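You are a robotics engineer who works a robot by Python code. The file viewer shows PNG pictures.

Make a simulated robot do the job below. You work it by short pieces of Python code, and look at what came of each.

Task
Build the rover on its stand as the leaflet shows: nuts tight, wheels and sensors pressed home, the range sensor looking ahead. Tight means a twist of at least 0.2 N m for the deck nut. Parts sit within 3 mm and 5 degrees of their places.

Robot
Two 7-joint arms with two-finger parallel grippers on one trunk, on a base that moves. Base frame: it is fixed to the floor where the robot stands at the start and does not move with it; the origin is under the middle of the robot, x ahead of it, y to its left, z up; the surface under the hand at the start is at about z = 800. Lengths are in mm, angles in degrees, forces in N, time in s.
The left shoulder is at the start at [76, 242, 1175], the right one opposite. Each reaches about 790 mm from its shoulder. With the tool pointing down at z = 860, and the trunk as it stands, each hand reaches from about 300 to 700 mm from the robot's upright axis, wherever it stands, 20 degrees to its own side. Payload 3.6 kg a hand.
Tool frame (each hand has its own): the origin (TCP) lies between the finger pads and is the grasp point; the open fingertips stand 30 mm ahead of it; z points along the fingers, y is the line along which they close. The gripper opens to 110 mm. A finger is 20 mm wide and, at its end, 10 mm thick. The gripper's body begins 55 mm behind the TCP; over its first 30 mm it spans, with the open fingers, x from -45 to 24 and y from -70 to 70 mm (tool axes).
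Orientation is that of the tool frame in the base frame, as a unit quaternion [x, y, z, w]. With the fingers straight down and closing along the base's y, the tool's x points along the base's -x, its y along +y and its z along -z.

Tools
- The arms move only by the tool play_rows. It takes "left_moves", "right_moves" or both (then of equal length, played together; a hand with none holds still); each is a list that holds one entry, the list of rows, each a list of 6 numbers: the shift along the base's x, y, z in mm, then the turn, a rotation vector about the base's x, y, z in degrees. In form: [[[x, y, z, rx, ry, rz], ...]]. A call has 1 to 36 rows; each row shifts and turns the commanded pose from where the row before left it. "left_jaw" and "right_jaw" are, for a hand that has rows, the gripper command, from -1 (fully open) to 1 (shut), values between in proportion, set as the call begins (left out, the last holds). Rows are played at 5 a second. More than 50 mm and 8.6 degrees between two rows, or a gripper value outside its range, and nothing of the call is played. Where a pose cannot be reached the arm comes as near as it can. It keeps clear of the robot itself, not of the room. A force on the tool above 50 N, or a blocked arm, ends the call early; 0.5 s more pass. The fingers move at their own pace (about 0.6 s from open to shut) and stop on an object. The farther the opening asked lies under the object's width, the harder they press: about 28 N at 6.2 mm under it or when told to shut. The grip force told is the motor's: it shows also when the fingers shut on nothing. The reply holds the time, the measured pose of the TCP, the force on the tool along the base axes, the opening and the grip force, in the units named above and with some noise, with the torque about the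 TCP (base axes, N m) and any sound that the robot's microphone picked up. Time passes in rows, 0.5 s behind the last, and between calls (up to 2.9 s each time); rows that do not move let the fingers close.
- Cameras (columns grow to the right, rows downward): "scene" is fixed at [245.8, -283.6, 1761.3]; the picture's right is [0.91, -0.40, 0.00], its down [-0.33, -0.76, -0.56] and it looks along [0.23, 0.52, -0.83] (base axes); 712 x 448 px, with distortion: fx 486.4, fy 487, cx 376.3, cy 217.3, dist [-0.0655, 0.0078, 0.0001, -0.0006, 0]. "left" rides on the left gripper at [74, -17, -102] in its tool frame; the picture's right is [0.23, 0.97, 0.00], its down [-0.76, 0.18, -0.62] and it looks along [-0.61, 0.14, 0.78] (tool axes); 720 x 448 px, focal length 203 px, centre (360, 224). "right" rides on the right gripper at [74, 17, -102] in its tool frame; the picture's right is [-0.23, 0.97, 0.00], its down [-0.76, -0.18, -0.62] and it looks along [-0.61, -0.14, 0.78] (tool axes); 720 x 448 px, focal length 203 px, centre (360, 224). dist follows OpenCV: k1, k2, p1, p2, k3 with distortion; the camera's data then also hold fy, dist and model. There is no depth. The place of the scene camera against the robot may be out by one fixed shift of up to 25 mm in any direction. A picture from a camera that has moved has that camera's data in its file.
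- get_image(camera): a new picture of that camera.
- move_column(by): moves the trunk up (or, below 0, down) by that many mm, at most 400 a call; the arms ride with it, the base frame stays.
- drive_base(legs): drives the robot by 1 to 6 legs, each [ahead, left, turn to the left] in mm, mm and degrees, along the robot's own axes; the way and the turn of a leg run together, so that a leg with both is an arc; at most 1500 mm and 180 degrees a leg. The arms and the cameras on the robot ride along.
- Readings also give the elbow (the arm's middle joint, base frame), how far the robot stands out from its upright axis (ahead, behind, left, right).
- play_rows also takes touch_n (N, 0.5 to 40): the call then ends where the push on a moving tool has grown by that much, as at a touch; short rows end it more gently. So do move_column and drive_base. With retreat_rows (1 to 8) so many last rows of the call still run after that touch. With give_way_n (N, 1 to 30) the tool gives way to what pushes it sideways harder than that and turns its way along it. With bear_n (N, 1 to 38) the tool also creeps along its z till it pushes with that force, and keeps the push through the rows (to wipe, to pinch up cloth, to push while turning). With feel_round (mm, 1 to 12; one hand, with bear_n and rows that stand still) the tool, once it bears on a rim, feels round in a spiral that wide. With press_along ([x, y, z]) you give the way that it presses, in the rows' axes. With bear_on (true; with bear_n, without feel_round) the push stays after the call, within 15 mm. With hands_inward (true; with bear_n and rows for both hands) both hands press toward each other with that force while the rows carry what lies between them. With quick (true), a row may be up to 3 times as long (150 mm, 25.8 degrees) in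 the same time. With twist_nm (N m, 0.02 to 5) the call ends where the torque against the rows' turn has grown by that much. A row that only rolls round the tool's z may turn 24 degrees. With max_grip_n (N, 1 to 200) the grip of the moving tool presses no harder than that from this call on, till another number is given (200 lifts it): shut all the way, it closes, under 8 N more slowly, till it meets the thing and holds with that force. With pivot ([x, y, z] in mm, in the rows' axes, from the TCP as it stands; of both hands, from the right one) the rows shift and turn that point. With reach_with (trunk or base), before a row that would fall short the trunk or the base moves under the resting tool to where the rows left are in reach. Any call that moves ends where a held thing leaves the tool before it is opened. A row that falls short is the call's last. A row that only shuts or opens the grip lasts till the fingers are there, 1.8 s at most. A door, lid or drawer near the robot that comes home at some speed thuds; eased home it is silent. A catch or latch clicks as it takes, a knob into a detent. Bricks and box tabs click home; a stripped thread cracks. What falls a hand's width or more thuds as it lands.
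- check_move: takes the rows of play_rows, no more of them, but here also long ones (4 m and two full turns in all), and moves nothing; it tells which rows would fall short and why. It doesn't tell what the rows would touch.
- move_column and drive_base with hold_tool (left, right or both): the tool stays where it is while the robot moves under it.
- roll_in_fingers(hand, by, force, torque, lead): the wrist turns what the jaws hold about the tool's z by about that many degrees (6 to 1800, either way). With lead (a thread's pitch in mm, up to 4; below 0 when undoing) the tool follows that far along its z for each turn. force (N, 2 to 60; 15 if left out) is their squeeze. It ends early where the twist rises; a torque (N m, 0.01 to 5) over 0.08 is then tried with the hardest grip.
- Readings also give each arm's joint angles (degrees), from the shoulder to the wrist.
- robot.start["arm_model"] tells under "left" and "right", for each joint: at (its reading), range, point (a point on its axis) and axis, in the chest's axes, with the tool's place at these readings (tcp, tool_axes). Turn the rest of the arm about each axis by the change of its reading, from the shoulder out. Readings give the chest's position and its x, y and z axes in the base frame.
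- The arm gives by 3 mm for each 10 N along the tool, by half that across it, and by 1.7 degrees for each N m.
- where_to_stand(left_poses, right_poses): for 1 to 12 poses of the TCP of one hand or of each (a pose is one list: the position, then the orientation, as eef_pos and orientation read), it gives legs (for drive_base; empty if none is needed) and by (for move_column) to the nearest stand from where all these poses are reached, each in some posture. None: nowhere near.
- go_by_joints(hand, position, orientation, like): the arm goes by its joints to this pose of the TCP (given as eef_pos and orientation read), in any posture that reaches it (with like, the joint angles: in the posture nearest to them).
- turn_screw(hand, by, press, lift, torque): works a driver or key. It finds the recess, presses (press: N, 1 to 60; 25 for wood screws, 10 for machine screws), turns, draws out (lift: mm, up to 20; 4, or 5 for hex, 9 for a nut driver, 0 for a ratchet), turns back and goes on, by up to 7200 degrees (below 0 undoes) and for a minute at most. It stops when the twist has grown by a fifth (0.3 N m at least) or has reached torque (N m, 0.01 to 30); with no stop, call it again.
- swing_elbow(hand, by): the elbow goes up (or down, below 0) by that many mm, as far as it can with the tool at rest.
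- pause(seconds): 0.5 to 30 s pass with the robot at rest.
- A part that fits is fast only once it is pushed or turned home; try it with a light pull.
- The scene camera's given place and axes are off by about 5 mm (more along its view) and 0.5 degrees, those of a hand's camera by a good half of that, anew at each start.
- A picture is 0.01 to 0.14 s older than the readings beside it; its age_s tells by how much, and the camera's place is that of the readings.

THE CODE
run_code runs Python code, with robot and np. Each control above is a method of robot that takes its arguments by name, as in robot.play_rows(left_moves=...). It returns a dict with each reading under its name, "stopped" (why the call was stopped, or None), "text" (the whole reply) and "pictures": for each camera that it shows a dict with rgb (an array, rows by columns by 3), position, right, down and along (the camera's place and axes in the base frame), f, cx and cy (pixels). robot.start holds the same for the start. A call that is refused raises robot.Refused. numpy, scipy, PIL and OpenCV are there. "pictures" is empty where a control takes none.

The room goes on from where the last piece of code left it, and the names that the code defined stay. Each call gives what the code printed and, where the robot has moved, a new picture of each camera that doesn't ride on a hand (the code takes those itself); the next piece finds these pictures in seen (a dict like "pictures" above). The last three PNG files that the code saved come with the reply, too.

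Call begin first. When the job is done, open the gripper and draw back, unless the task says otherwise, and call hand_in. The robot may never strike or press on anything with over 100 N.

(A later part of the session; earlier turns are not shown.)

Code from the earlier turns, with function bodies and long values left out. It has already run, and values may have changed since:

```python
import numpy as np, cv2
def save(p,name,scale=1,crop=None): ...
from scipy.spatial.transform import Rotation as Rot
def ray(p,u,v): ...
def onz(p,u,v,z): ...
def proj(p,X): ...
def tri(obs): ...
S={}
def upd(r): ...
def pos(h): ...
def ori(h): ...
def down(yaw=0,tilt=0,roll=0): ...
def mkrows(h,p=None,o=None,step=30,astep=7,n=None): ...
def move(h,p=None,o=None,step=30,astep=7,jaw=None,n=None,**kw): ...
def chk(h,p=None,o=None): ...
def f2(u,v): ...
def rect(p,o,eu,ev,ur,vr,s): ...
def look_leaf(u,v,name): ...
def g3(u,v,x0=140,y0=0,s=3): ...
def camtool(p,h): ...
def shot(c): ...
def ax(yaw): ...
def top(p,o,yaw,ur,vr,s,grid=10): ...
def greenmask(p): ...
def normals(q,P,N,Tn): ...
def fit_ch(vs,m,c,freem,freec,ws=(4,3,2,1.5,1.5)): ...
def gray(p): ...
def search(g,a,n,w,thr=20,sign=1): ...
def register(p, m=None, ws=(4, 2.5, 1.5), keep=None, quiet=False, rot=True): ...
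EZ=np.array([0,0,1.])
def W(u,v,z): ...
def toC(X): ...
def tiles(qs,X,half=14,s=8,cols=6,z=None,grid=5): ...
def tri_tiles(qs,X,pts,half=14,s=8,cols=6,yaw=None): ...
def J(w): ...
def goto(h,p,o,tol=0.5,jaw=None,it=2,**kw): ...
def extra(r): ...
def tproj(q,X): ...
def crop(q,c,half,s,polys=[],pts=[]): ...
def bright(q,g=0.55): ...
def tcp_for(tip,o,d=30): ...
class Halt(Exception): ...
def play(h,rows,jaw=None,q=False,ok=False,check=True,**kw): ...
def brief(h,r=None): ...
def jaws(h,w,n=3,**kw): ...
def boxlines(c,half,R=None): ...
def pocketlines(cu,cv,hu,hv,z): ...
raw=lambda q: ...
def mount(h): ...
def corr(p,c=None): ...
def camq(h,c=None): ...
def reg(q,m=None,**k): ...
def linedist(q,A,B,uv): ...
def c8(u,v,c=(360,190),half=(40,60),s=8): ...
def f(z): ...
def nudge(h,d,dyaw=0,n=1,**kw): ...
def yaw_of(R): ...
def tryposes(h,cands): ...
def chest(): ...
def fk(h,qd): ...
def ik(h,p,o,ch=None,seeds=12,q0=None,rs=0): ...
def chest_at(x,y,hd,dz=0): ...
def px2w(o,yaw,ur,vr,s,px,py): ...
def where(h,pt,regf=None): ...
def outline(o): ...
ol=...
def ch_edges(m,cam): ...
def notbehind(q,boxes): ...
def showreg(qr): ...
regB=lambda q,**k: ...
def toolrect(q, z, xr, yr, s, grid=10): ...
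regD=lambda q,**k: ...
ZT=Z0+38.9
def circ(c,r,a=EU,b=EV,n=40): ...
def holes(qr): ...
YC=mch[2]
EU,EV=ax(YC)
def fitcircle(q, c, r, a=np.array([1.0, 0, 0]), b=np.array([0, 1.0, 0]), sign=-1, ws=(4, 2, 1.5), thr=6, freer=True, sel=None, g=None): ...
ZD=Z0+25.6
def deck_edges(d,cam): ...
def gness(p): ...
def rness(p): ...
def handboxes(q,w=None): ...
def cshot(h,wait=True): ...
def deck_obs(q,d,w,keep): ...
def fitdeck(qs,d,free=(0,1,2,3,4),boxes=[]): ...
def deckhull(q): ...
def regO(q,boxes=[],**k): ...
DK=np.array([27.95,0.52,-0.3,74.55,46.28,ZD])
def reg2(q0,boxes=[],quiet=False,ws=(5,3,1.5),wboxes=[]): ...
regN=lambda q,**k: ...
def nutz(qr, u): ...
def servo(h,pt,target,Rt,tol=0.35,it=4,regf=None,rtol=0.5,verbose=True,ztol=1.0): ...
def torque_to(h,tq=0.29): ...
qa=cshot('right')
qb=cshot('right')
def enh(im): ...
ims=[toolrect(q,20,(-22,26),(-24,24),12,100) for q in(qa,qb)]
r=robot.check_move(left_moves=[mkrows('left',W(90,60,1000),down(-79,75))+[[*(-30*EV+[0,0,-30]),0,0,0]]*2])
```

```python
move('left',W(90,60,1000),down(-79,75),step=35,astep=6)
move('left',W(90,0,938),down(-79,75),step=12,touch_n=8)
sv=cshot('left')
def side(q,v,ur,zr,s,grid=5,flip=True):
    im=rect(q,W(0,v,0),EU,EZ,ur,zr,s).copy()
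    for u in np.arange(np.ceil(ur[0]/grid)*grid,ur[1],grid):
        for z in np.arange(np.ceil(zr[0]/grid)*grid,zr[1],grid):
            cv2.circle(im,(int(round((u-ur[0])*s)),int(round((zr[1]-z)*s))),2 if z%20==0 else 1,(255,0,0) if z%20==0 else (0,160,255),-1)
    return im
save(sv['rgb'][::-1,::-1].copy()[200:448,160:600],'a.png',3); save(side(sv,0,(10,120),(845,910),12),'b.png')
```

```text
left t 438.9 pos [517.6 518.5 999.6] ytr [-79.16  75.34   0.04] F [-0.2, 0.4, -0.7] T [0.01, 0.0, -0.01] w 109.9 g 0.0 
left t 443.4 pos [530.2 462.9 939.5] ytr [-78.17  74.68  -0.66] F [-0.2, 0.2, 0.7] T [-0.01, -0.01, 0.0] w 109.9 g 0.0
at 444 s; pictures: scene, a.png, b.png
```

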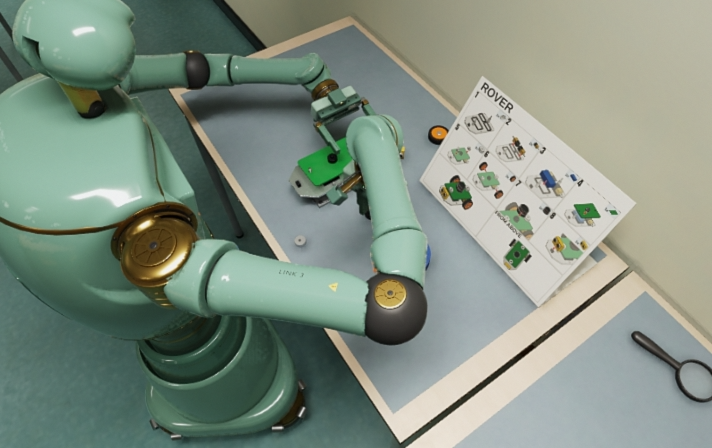

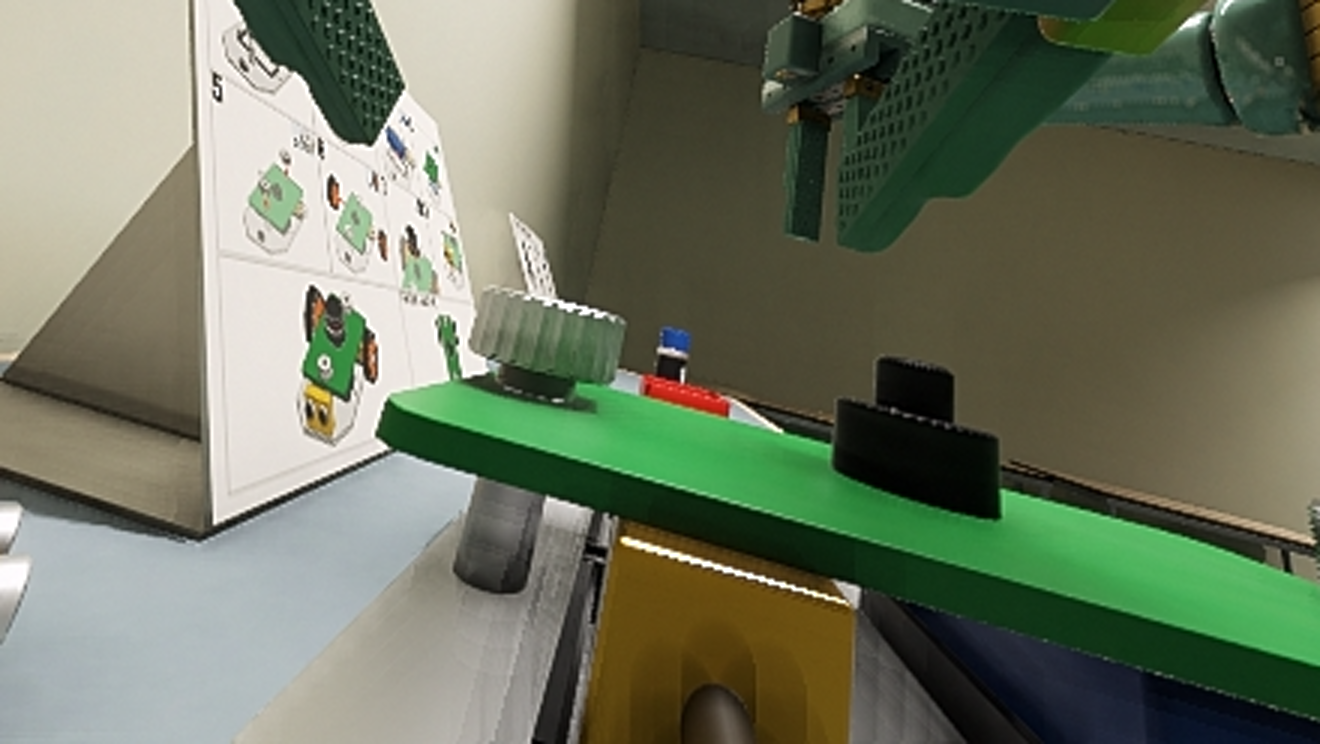

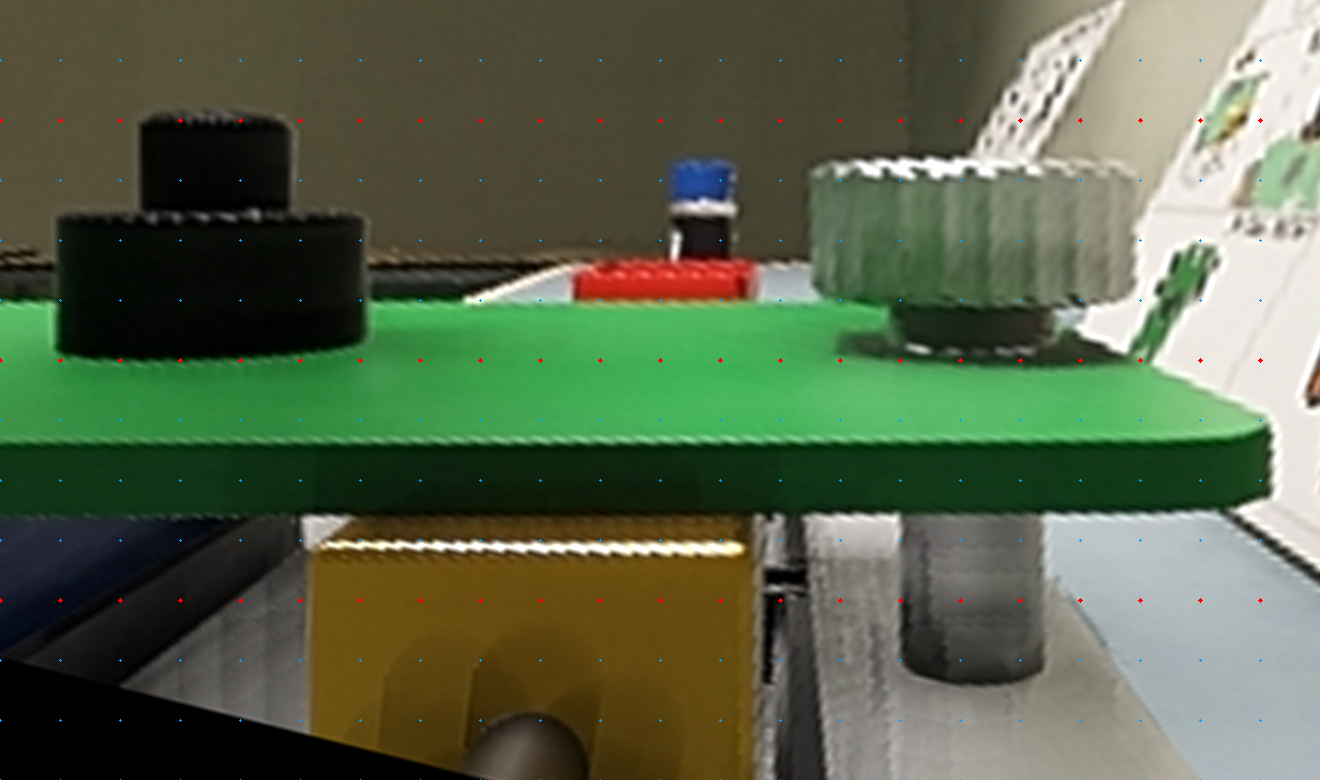

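```python
move('left',W(90,120,1000),down(-79,70),step=25)
move('left',W(20,300,1020),down(-50,20),step=35)
move('right',W(90.5,0,965),down(100),step=35)
qr=servo('right',np.array([-0.25,-0.4,30]),W(90.5,0,ZD+22),down(100),regf=regN,tol=0.8,it=1)
qr=servo('right',np.array([-0.25,-0.4,30]),W(90.5,0,ZD+4),down(100),regf=regN,tol=0.6,it=2)
jaws('right',0,max_grip_n=200)
def twist(h,tq,n=15,st=2.0):
    y0=yaw_of(ori(h)); r=play(h,[[0,0,0,0,0,-st]]*n,twist_nm=tq,ok=True,q=True)
    print('  turned %.1f'%((y0-yaw_of(ori(h))+180)%360-180),S[h+'_wrist_torque'],S[h+'_contact_force'],'w',S[h+'_grip_width']); return r
for i in range(3): twist('right',0.3)
```

```text
left t 445.6 pos [505.  578.8 999.4] ytr [-79.65  69.88   0.49] F [0.4, 0.1, 0.1] T [0.0, 0.0, -0.05] w 109.9 g 0.0 
left t 448.0 pos [ 403.3  744.2 1020.8] ytr [-49.7   20.04   0.02] F [-1.1, -0.3, 0.1] T [0.0, 0.03, -0.04] w 109.9 g 0.1 
right t 450.5 pos [533.4 460.6 965.4] ytr [100.14   0.09   0.07] F [0.1, -0.6, 0.1] T [0.01, 0.0, -0.04] w 42.3 g 0.1 
reg [ 0.6   1.23  0.2  -0.1   0.1  -0.34] n 48 27 rms 0.16
  err uvz [ -5.26   0.05 -32.43] rot [-0.06 -0.12  0.28]
reg [ 0.12  1.65  0.48 -0.21  0.04 -0.27] n 51 24 rms 0.27
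  err uvz [ 1.26 -1.36  0.24] rot [ 0.21 -0.04 -0.19]
right t 453.2 pos [527.3 460.7 932.4] ytr [100.46  -0.     0.  ] F [0.7, -0.4, -0.1] T [0.0, -0.01, 0.0] w 42.3 g 0.0 
reg [ 0.12  1.67  0.48 -0.21  0.05 -0.27] n 51 25 rms 0.28
  err uvz [  1.25  -1.38 -17.75] rot [ 0.21 -0.05 -0.19]
reg [-0.63  1.6  -0.01 -0.22  0.02 -0.23] n 48 22 rms 0.29
  err uvz [-0.53 -0.52 -0.29] rot [ 0.22 -0.03 -0.23]
reg [-0.28  1.91  0.49 -0.15  0.07 -0.29] n 48 23 rms 0.30
  err uvz [ 0.34  0.4  -0.36] rot [-0.2   0.23  0.31]
right t 456.3 pos [528.8 458.8 915. ] ytr [99.98  0.29 -0.35] F [0.7, -0.4, 0.2] T [-0.02, 0.0, 0.0] w 42.3 g 0.0 
right t 457.6 pos [529.3 459.5 914.2] ytr [99.82  0.46 -0.36] F [2.1, 1.5, 0.8] T [-0.06, 0.0, -0.02] w 25.0 g 28.1 
   > stopped in row 13 (right hand): the torque grew by the amount asked; the commanded pose is now the measured one
  turned 21.0 [0.03, -0.01, -0.05] [0.2, 2.6, -0.1] w 24.3
   > stopped in row 3 (right hand): the torque grew by the amount asked; the commanded pose is now the measured one
  turned 3.2 [0.06, 0.12, -0.01] [0.3, 1.0, -1.0] w 24.3
   > stopped in row 3 (right hand): the torque grew by the amount asked; the commanded pose is now the measured one
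  turned 2.0 [0.03, 0.05, -0.05] [-0.7, 2.1, 0.3] w 24.3
at 464 s; pictures: scene
```

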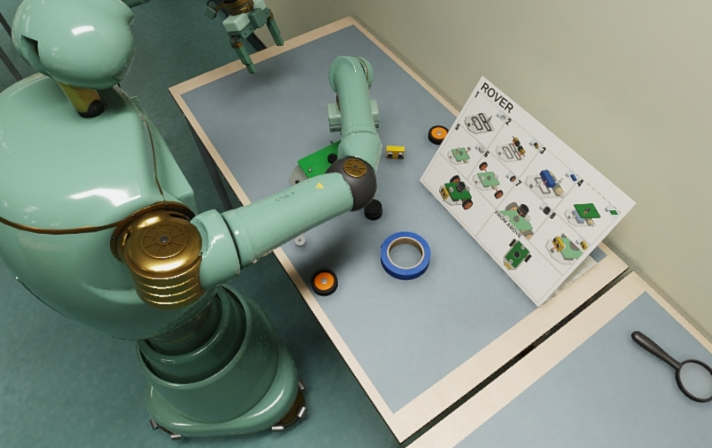

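```python
for i in range(2): twist('right',0.35,n=12)
jaws('right',42)
move('right',pos('right')+[0,0,50],step=10)
move('right',[400,330,970],down(60),step=35)
try:
    move('right',[338,315,890],down(60),step=25)
except Halt as e: print(e)
n3=cshot('right'); save(top(n3,[335,315,814],0,(-40,40),(-40,40),8),'a.png'); print(S['right_joint angles'])
```

```text
> stopped in row 7 (right hand): the torque grew by the amount asked; the commanded pose is now the measured one
  turned 9.4 [0.06, 0.0, -0.1] [0.1, 1.6, -0.3] w 24.3
   > stopped in row 3 (right hand): the torque grew by the amount asked; the commanded pose is now the measured one
  turned 2.4 [-0.01, 0.0, -0.05] [-0.2, 1.5, -0.2] w 24.3
right t 468.6 pos [528.9 459.5 915.2] ytr [62.16  0.26 -0.02] F [0.1, -0.2, -0.6] T [-0.03, -0.04, 0.0] w 42.4 g 0.0 
right t 470.0 pos [529.4 458.  964.2] ytr [62.16  0.26 -0.02] F [-0.3, 0.7, 0.0] T [0.0, 0.03, 0.01] w 42.4 g 0.0 
right t 471.8 pos [399.3 330.5 970.1] ytr [60.16  0.1  -0.06] F [0.0, 0.0, 0.4] T [0.01, 0.0, 0.01] w 42.4 g 0.1 
right t 473.2 pos [336.  316.5 891. ] ytr [60.16  0.1  -0.06] F [-0.1, 0.2, 0.3] T [0.01, 0.03, 0.0] w 42.4 g 0.0 
[85.5, 30.0, -96.9, 129.4, 105.4, -105.3, 85.1]
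at 474 s; pictures: scene, a.png
```

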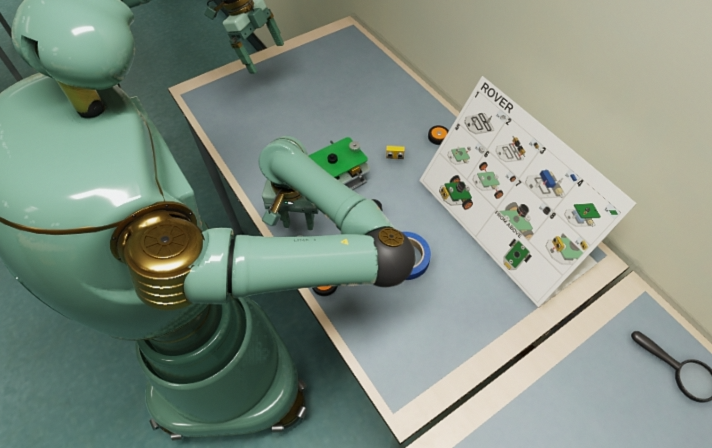

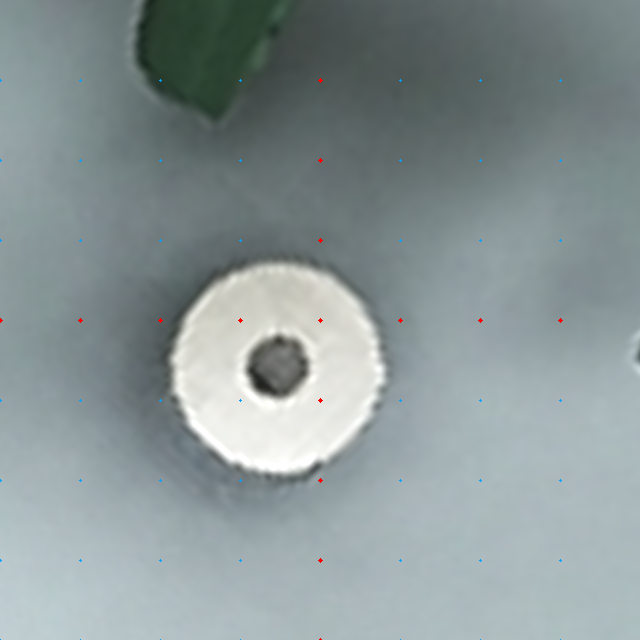

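```python
goto('right',[329.7,309.2,856],down(60),jaw=J(44),step=15)
n4=cshot('right'); C,r_=fitcircle(n4,[329.7,309.2,814],13.1)
assert np.linalg.norm(C[:2]-[329.7,309.2])<3
move('right',[C[0],C[1],840],down(60),step=5,touch_n=4)
play('right',[[0,0,-1,0,0,0]]*13,touch_n=2.5,ok=True)
nudge('right',[0,0,3])
jaws('right',0,max_grip_n=28)
move('right',pos('right')+[0,0,30],step=8)
gN=cshot('right'); save(toolrect(gN,19.3,(-30,30),(-35,35),12,5),'b.png')
```

```text
right t 475.2 pos [329.5 309.4 856.1] ytr [60.16 -0.06 -0.1 ] F [-0.8, 0.0, 0.0] T [-0.01, 0.01, 0.01] w 44.4 g 0.1 
circle [330.32 309.78 814.  ] r 12.98 n 48 rms 0.13
right t 476.9 pos [330.5 309.8 841.2] ytr [60.16 -0.16 -0.04] F [-0.7, 0.8, -0.1] T [0.0, 0.01, -0.01] w 44.4 g 0.0 
   > stopped in row 13 (right hand): the force on the tool changed by as much as was asked; the commanded pose now lies on the row's line, as far along as the tool got
right t 480.1 pos [331.6 309.6 830.3] ytr [60.16 -0.16 -0.04] F [-1.2, -0.5, 0.6] T [0.01, 0.04, 0.05] w 44.4 g 0.2 STOP
right t 480.8 pos [330.6 309.6 833.6] ytr [60.16 -0.16 -0.04] F [-1.0, -0.7, 0.4] T [0.02, 0.03, 0.01] w 44.4 g 0.0 
right t 481.7 pos [330.6 309.5 833.4] ytr [59.85 -0.1   0.06] F [0.4, 0.1, -0.5] T [0.0, -0.03, -0.01] w 24.4 g 28.0 
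right t 482.9 pos [330.4 309.3 861.7] ytr [59.85 -0.1   0.06] F [-0.1, -0.2, 0.2] T [-0.01, -0.01, 0.03] w 24.4 g 27.7
at 483 s; pictures: scene, b.png
```

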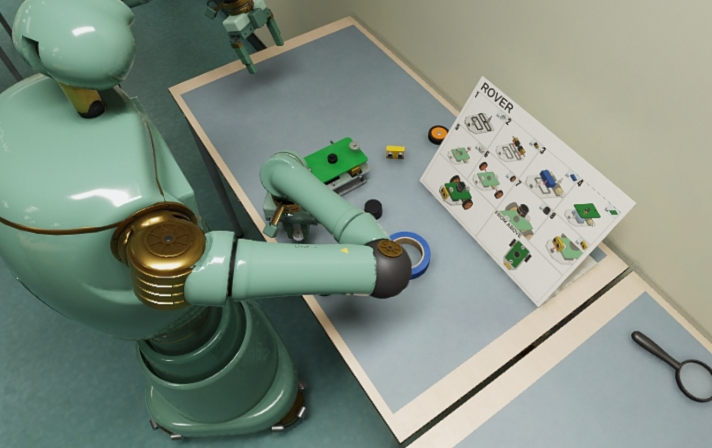

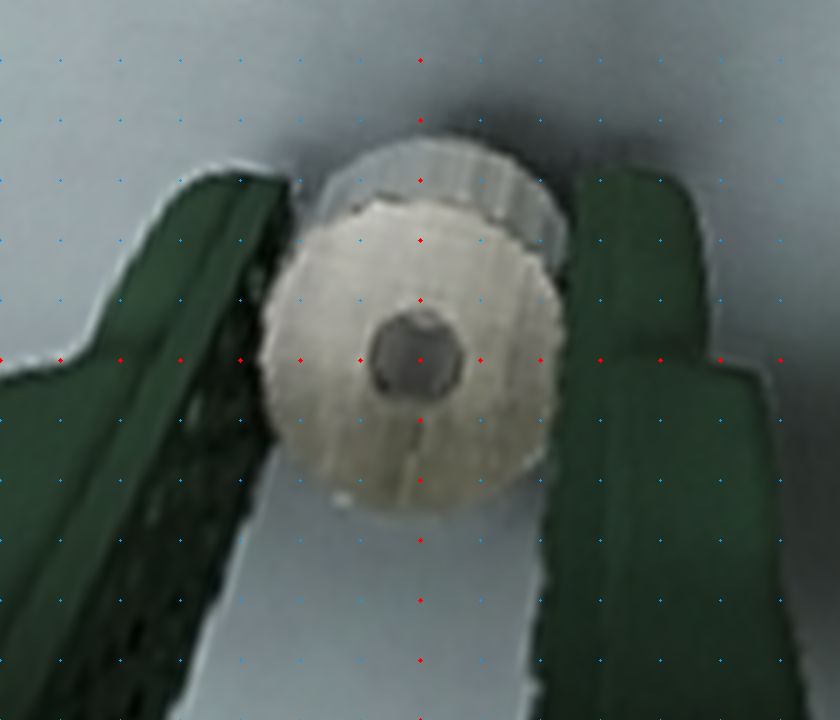

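```python
move('right',pos('right')+[0,0,90],step=20)
move('right',W(-34.5,33,945),down(YC+90),step=25)
h6=cshot('right'); nutbox=[((0,0,26),[13.5,13.5,7])]
WB=[((90.5,0,ZD+7.5),[14,14,7.5])]
h6r,_=regO(h6,nutbox); d2=fitdeck([h6r],DK,free=(0,1,2),boxes=nutbox)
qr,z=reg2(h6,nutbox)
ims=[crop(q,proj(q,W(-34.5,0,ZT))[0],(18,18),12,[(proj(q,circ(W(-34.5,0,ZT),2.5)),(255,0,0)),(proj(q,circ(W(-34.5,0,ZD),2.5)),(255,255,0))]) for q in(h6r,qr)]
save(np.hstack(ims),'a.png'); save(crop(qr,(330,150),(220,140),3,[],[(a,(255,0,0)) for a in proj(qr,np.vstack([deck_edges(DK,qr['position'])[0],outline(ol)[0]]))]),'b.png')
```

```text
right t 485.0 pos [329.8 308.9 952. ] ytr [59.85 -0.1   0.06] F [0.2, 0.1, -0.4] T [0.01, 0.03, 0.0] w 24.4 g 27.5 
right t 487.2 pos [400.  470.3 946.2] ytr [101.2   -0.16   0.02] F [0.8, 0.0, 0.1] T [-0.03, 0.01, -0.02] w 24.4 g 28.0 
reg [-0.83  0.16  1.58 -0.    0.    0.24] n 43 rms 0.21
deck [ 28.3    0.35  -0.41  74.55  46.28 881.04] 51 rms 0.22
reg [-1.15  0.36  1.42 -0.   -0.29  0.27] n 49 43 rms 0.23
at 488 s; pictures: scene, a.png, b.png
```

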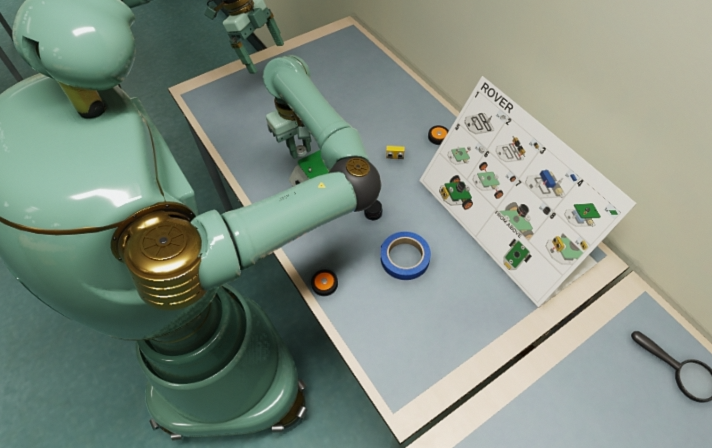

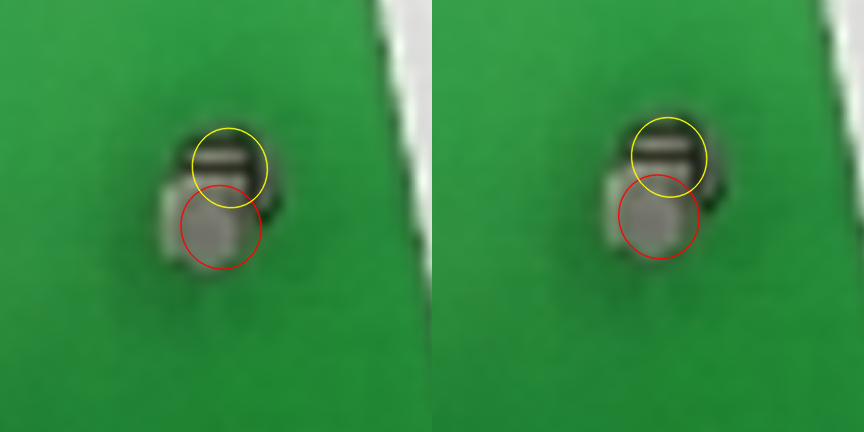

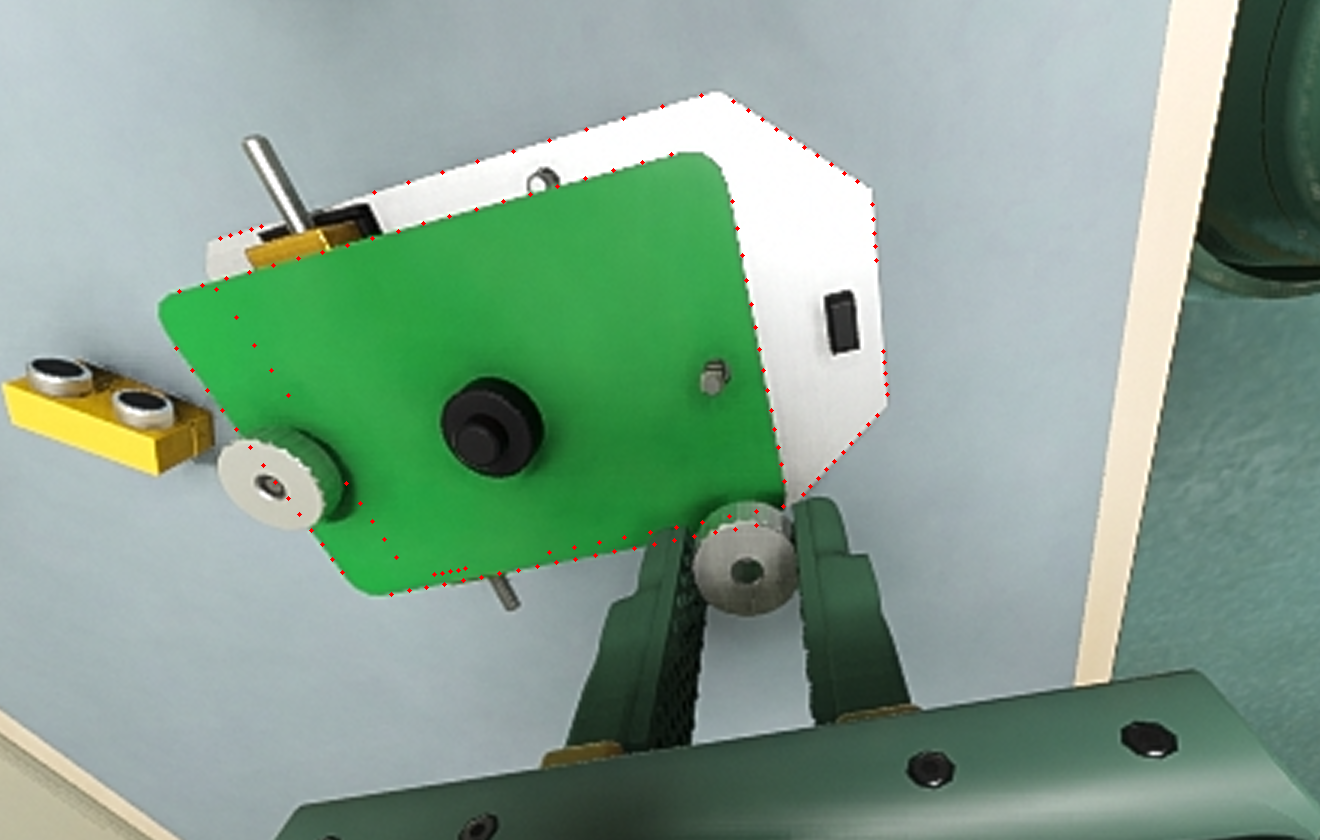

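```python
nb=np.array([0.25,-0.35,33]); UF=-34.0
move('right',W(UF,0,936),down(YC+90),step=12)
qr=servo('right',nb,W(UF,0,ZT+2),down(YC+90),regf=regN,tol=0.45)
r=play('right',[[0,0,-1,0,0,0]]*16,touch_n=3,ok=True)
qr,X=where('right',nb,regN)
print(S['right_joint angles'])
r=play('right',[[0,0,0,0,0,-8]]*13,bear_n=3,twist_nm=0.2,ok=True)
qr,X=where('right',nb,regN)
save(crop(qr,(360,190),(70,60),7),'a.png')
```

```text
right t 488.7 pos [406.4 435.7 935.6] ytr [101.03   0.02   0.16] F [-0.4, 0.2, -0.6] T [-0.01, 0.0, -0.02] w 24.4 g 28.1 
reg [ 0.02  1.53 -0.17  0.02 -0.04  0.24] n 40 33 rms 0.27
  err uvz [ 0.51  0.75 -6.04] rot [ 0.   -0.12 -0.28]
reg [-0.92  1.   -0.25  0.02 -0.04  0.18] n 38 32 rms 0.18
  err uvz [-0.95 -0.84 -0.56] rot [-0.   -0.12 -0.22]
reg [-1.24  0.11 -0.32  0.03 -0.03  0.18] n 38 32 rms 0.21
  err uvz [ 0.48  0.2  -0.  ] rot [-0.01 -0.13 -0.21]
reg [-2.16  1.02  0.45  0.03 -0.04  0.2 ] n 38 33 rms 0.26
  err uvz [-0.52 -0.31 -0.07] rot [-0.02 -0.12 -0.24]
reg [ 0.01  1.69  0.33  0.04 -0.03  0.22] n 38 34 rms 0.29
  err uvz [ 0.46 -0.13 -0.65] rot [-0.02 -0.13 -0.26]
right t 493.4 pos [406.3 436.4 929.7] ytr [101.03   0.02   0.16] F [-0.2, 0.7, -0.3] T [0.03, 0.04, 0.01] w 24.4 g 28.3 
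   > stopped in row 6 (right hand): the force on the tool changed by as much as was asked; the commanded pose now lies on the row's line, as far along as the tool got
right t 495.0 pos [406.6 436.4 927.3] ytr [101.03   0.16  -0.02] F [0.2, 0.2, 0.9] T [0.02, -0.04, 0.01] w 24.4 g 28.3 STOP
reg [-0.13  1.4  -0.58 -0.   -0.01  0.26] n 36 32 rms 0.26
part at [-34.3   -0.06 893.6 ]
[85.3, 10.3, -85.2, 99.4, 115.2, -115.6, 36.8]
right t 498.6 pos [406.3 436.8 927.1] ytr [-3.32  0.12 -0.34] F [1.4, 0.9, 5.0] T [0.06, -0.06, -0.01] w 24.4 g 28.4 
reg [ 0.85  0.95 -1.27 -0.01 -0.03  0.38] n 22 41 rms 0.28
part at [-34.09  -0.8  892.7 ]
at 499 s; pictures: scene, a.png
```

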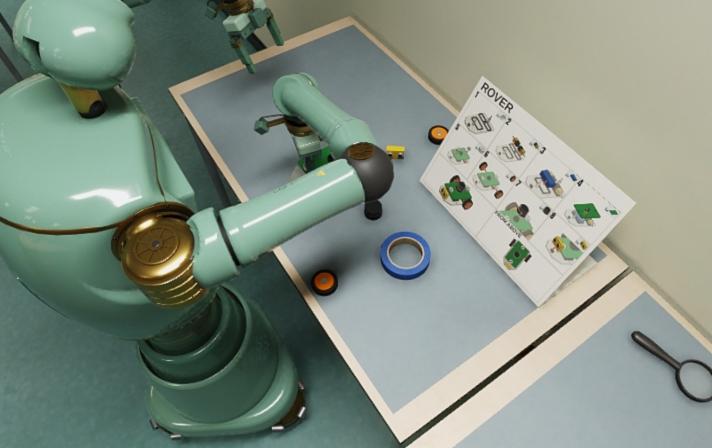

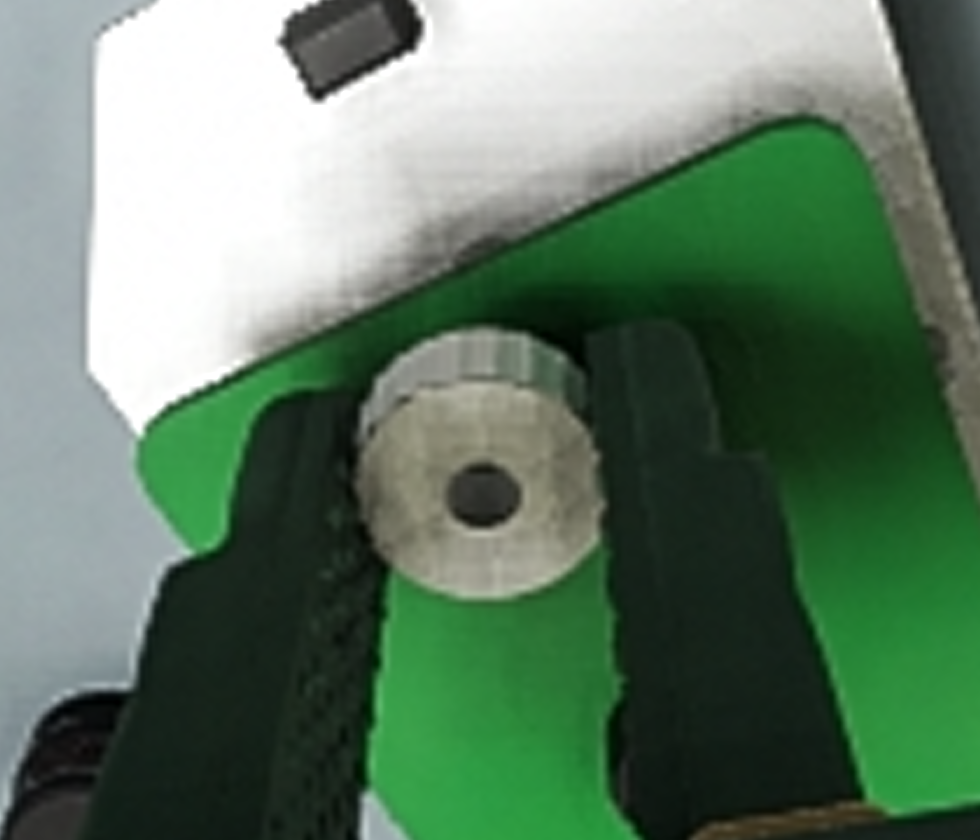

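```python
nudge('right',0.8*EV+[0,0,0.7])
r=play('right',[[0]*6]*8,bear_n=3,ok=True)
qr,X=where('right',nb,regN)
if X[2]>889:
    r=play('right',[[0]*6]*3,bear_n=5,feel_round=1.5,ok=True)
    qr,X=where('right',nb,regN)
save(crop(qr,(360,190),(70,60),7),'a.png')
```

```text
right t 499.5 pos [406.4 436.8 927. ] ytr [-3.32  0.12 -0.34] F [3.2, 0.5, 1.6] T [0.05, -0.08, -0.01] w 24.4 g 27.8 
right t 501.4 pos [406.3 436.8 927.1] ytr [-3.32  0.24 -0.34] F [2.3, 0.8, 4.3] T [0.03, -0.08, 0.02] w 24.4 g 27.3 
reg [ 0.82  1.04 -1.21 -0.01 -0.03  0.46] n 21 41 rms 0.28
part at [-34.11  -0.8  892.76]
   > the right tool went since the first touch: [1.2, 0.3, -8.1]
   > stopped in row 3 (right hand): it sank and bears again, or is held from two sides; the commanded pose is now the measured one
right t 506.1 pos [408.  437.5 917.3] ytr [-3.44 -0.45 -0.36] F [-0.4, -0.8, 1.5] T [-0.07, 0.01, -0.02] w 24.4 g 28.3 STOP
reg [ 0.67  0.26  0.38 -0.02 -0.02  0.07] n 18 41 rms 0.29
part at [-33.09  -0.63 884.67]
at 507 s; pictures: scene, a.png
```

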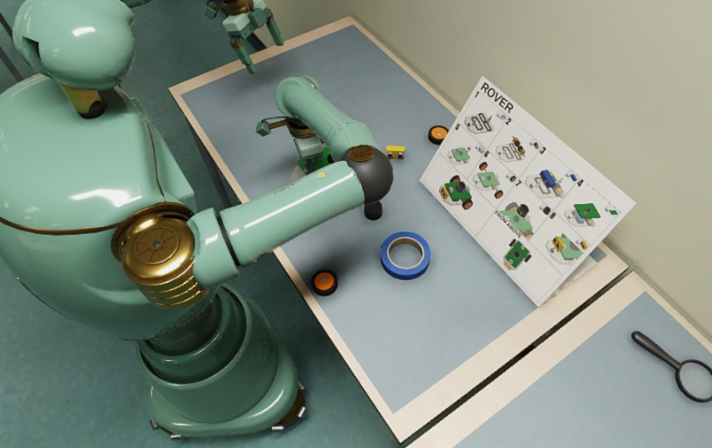

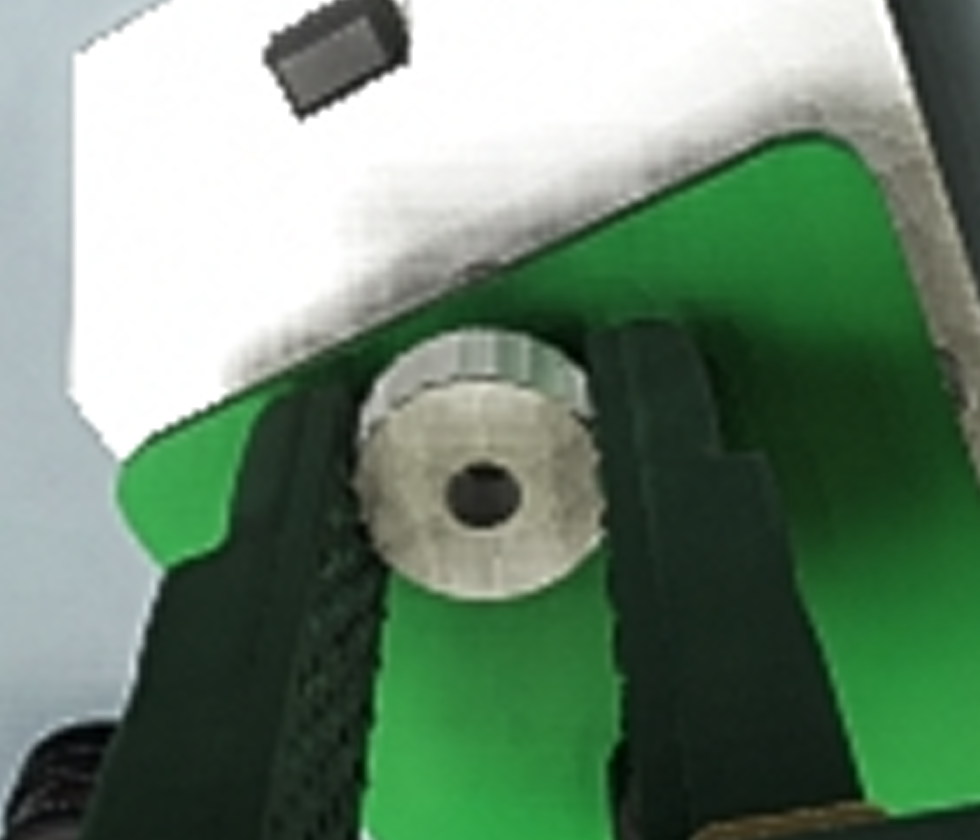

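```python
r=play('right',[[0,0,0,0,0,-6]]*4,bear_n=3,twist_nm=0.2,ok=True)
r=upd(robot.roll_in_fingers(hand='right',by=1800,force=15,torque=0.3,lead=0.9)); extra(r); brief('right')
q=cshot('right'); qr,z=regN(q); NZ=895; NZ=nutz(qr,-34.2); print(toC(qr['tcp']))
save(crop(qr,(360,190),(70,60),7),'a.png')
```

```text
right t 508.0 pos [408.  437.3 917.2] ytr [-27.3   -0.48  -0.47] F [-1.1, -1.2, 0.7] T [-0.05, -0.01, 0.04] w 24.4 g 28.3 
   > fingers rolled: 1120.0
   > strokes: 7
right t 571.1 pos [408.4 438.9 915. ] ytr [-68.91  -0.67  -0.04] F [0.5, -0.1, 0.0] T [0.01, -0.01, -0.03] w 38.5 g 0.0 
reg [-0.47 -0.59 -0.41 -0.03 -0.01  0.25] n 26 30 rms 0.45
circle [407.37 436.69 895.  ] r 4.00 n 47 rms 0.34
nut top [-33.88  -0.02 896.49]
[-33.18   0.3  914.69]
at 572 s; pictures: scene, a.png
```

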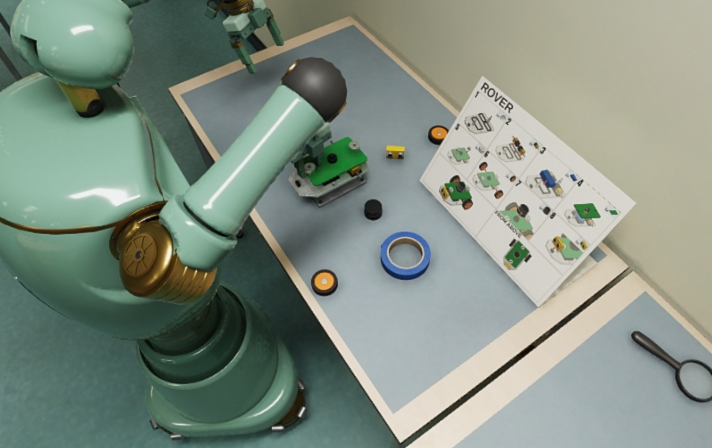

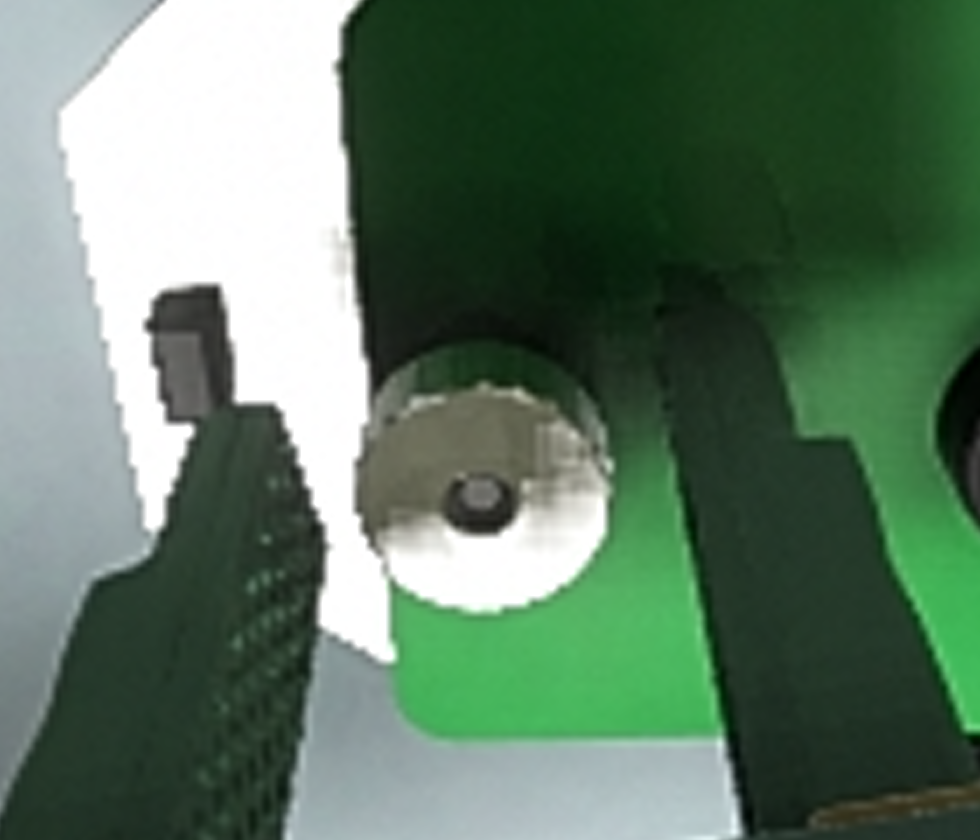

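```python
print(S['right_joint angles'],S['right_elbow'])
r=upd(robot.roll_in_fingers(hand='right',by=720,force=15,torque=0.3,lead=0.8)); extra(r); brief('right')
print(S['right_joint angles'],S['right_elbow'])
q=cshot('right'); qr,z=regN(q); NZ=895; NZ=nutz(qr,-34.2); print(toC(qr['tcp']))
save(crop(qr,(360,190),(70,60),7),'a.png')
```

```text
[126.5, -6.3, -134.3, 98.0, 135.2, -51.1, 172.8] [386.1, 222.1, 1300.5]
   > fingers rolled: 286.0
   > strokes: 4
   > stopped: it turns too hard, or the strokes slip, at about 0.24 N m
right t 604.9 pos [408.  438.6 914.1] ytr [-23.76  -0.86   0.17] F [0.2, 0.4, 0.5] T [0.0, 0.02, -0.01] w 38.3 g 0.2 STOP
[117.4, 1.1, -123.9, 97.9, 125.2, -64.6, 138.2] [414.0, 191.9, 1256.5]
reg [ 0.02 -0.76 -0.3  -0.06 -0.    0.16] n 21 37 rms 0.35
circle [407.9  437.26 895.  ] r 4.00 n 48 rms 0.28
nut top [-33.95   0.22 896.56]
[-33.19  -0.16 913.8 ]
at 605 s; pictures: scene, a.png
```

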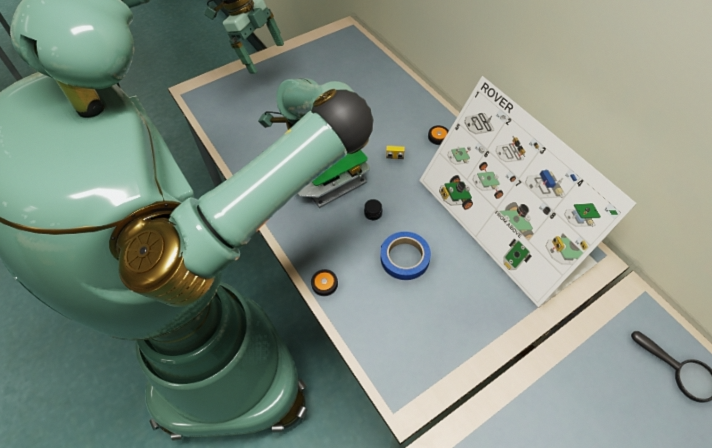

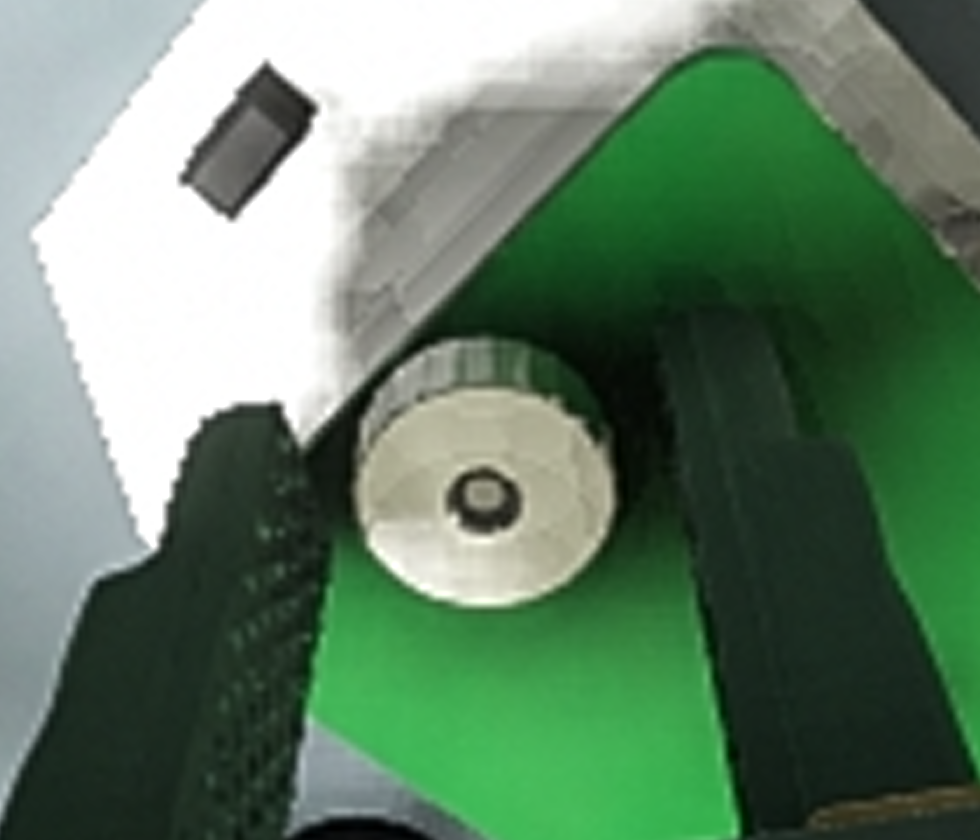

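```python
move('right',pos('right')+[0,0,20],step=10)
move('right',W(-34,0,935),down(110))
qr=servo('right',np.array([-0.25,-0.4,30]),W(-34,0,ZD+4),down(110),regf=regN,tol=0.6,it=2)
jaws('right',0,max_grip_n=200)
for tq in (0.3,0.3,0.3,0.35,0.35):
    twist('right',tq,n=15)
```

```text
right t 606.2 pos [408.6 438.9 935.3] ytr [-23.76  -0.86   0.17] F [0.6, -0.2, 0.3] T [-0.01, 0.02, -0.02] w 38.3 g 0.0 
right t 610.6 pos [405.3 435.7 933.9] ytr [110.52  -0.22   0.12] F [0.5, 0.1, 0.4] T [-0.02, -0.04, 0.01] w 38.3 g 0.0 
reg [-0.47  0.71  0.55 -0.01 -0.03 -0.09] n 37 30 rms 0.29
  err uvz [  2.32   0.12 -19.28] rot [ 0.27 -0.01 -0.27]
reg [-1.73 -0.55  0.76 -0.04 -0.03  0.01] n 38 30 rms 0.25
  err uvz [-0.51  1.05 -0.89] rot [-0.28 -0.02  0.2 ]
reg [-0.76 -0.06 -0.07 -0.06 -0.04  0.01] n 38 30 rms 0.22
  err uvz [-0.22  0.29  0.44] rot [-0.26 -0.02  0.2 ]
right t 613.6 pos [407.9 436.9 914.7] ytr [109.79   0.32  -0.06] F [0.5, 0.4, 0.1] T [-0.02, 0.0, 0.01] w 38.3 g 0.1 
right t 614.6 pos [407.9 437.1 914.6] ytr [110.36   0.07  -0.09] F [1.7, -1.3, 1.8] T [0.04, -0.01, -0.03] w 24.8 g 28.2 
  turned 29.5 [-0.02, -0.01, 0.22] [-1.8, -0.9, 1.8] w 24.2
  turned 30.3 [0.03, 0.01, 0.29] [1.2, 2.0, 1.3] w 24.3
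  turned 29.5 [0.06, 0.0, 0.37] [-1.6, 3.4, 0.5] w 24.3
  turned 30.4 [0.05, -0.04, 0.34] [-0.3, 3.5, 0.2] w 24.3
  turned 30.0 [0.03, 0.03, 0.2] [1.1, 0.0, 0.2] w 24.6
at 633 s; pictures: scene
```

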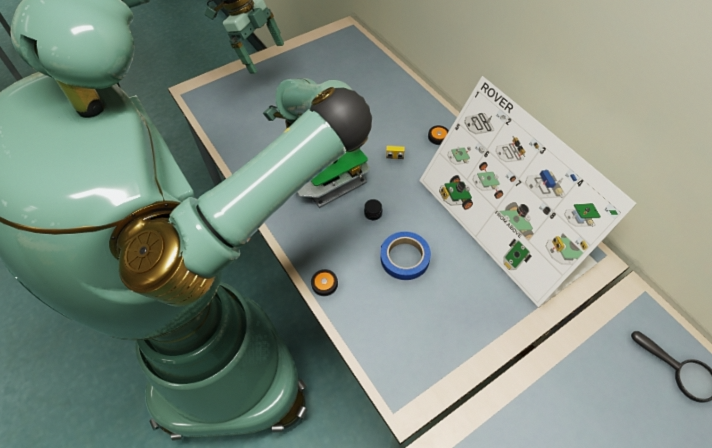

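```python
print([k for k in S if 'sound' in k or 'hear' in k or 'mic' in k])
jaws('right',38)
move('right',pos('right'),down(40))
qr=servo('right',np.array([-0.25,-0.4,30]),W(-34,0,ZD+4),down(40),regf=regN,tol=0.6,it=1)
jaws('right',0,max_grip_n=200)
for i in range(2):
    r=twist('right',0.3,n=8)
    if not r['stopped']: break
print(r['text'])
```

```text
[]
right t 634.2 pos [407.5 436.8 913.3] ytr [-39.88   0.32   0.12] F [-0.9, 0.4, 0.4] T [0.0, -0.01, -0.07] w 38.1 g 0.2 
right t 637.2 pos [407.8 437.1 913.1] ytr [39.99 -0.25 -0.03] F [-1.2, -0.9, -0.5] T [-0.05, 0.02, 0.01] w 38.1 g 0.0 
reg [ 0.04  1.4   0.64 -0.01 -0.01  0.35] n 14 41 rms 0.15
  err uvz [-0.86 -0.13  1.61] rot [ 0.17 -0.42 -0.34]
reg [-0.36  0.36 -0.03 -0.01 -0.01  0.32] n 13 40 rms 0.16
  err uvz [ 0.25 -0.04 -0.13] rot [-0.07  0.22  0.16]
right t 638.6 pos [406.6 437.7 915.2] ytr [39.52  0.22 -0.08] F [-0.2, 0.0, 0.3] T [-0.01, 0.01, -0.01] w 38.1 g 0.1 
right t 639.6 pos [406.8 437.2 915.3] ytr [39.52  0.18 -0.19] F [0.4, 0.0, -0.2] T [0.01, -0.05, 0.03] w 24.8 g 27.9 
  turned 15.5 [0.11, 0.09, 0.08] [0.0, 1.3, -0.3] w 24.7
t: 641.9
left_eef_pos: [404.5, 744.0, 1020.9]
left_orientation: [0.415, 0.893, -0.074, 0.159]
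left_contact_force: [-0.1, 0.1, -0.3]
left_wrist_torque: [0.03, 0.0, 0.02]
left_grip_width: 109.9
left_grasp_force: 0.1
left_joint angles: [87.1, 71.2, -71.4, 109.4, 125.7, -95.5, 5.1]
left_elbow: [93.0, 895.1, 1159.6]
right_eef_pos: [406.5, 437.3, 915.4]
right_orientation: [-0.208, 0.978, -0.001, 0.001]
right_contact_force: [0.0, 1.3, -0.3]
right_wrist_torque: [0.11, 0.09, 0.08]
right_grip_width: 24.7
right_grasp_force: 28.0
right_joint angles: [109.4, 5.5, -114.4, 98.7, 119.2, -77.5, 98.6]
right_elbow: [427.4, 172.7, 1221.9]
right joints allow a turn about the tool's z of: [110.0, -290.0]
trunk travel left (down, up): [-292.0, 471.0]
robot x, y, heading: [-1.7, 338.1, 11.4]
stands out: [544.0, 289.0, 598.0, 309.0]
chest position: [54.0, 349.1, 1179.3]
chest axes: [[0.9685, 0.1945, -0.1554], [-0.1969, 0.9804, -0.0004], [0.1523, 0.031, 0.9878]]
at 642 s; pictures: scene
```

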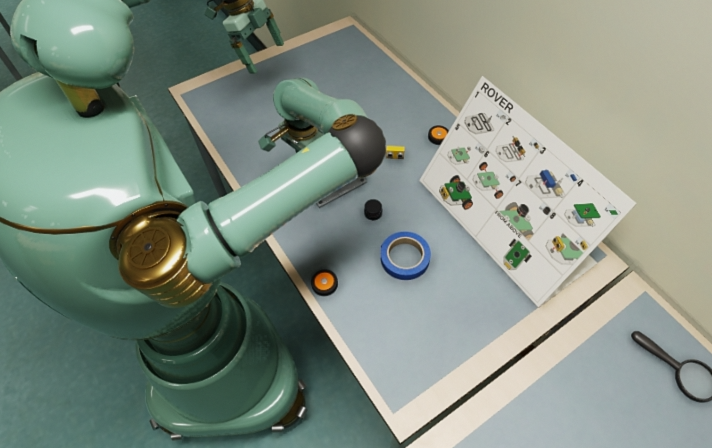

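```python
for i in range(5):
    r=twist('right',0.3,n=4)
    if r['stopped'] or S['right_wrist_torque'][2]>0.27: break
```

```text
turned 7.5 [0.03, 0.0, 0.35] [-0.8, -1.0, 1.0] w 24.2
at 643 s; pictures: scene
```

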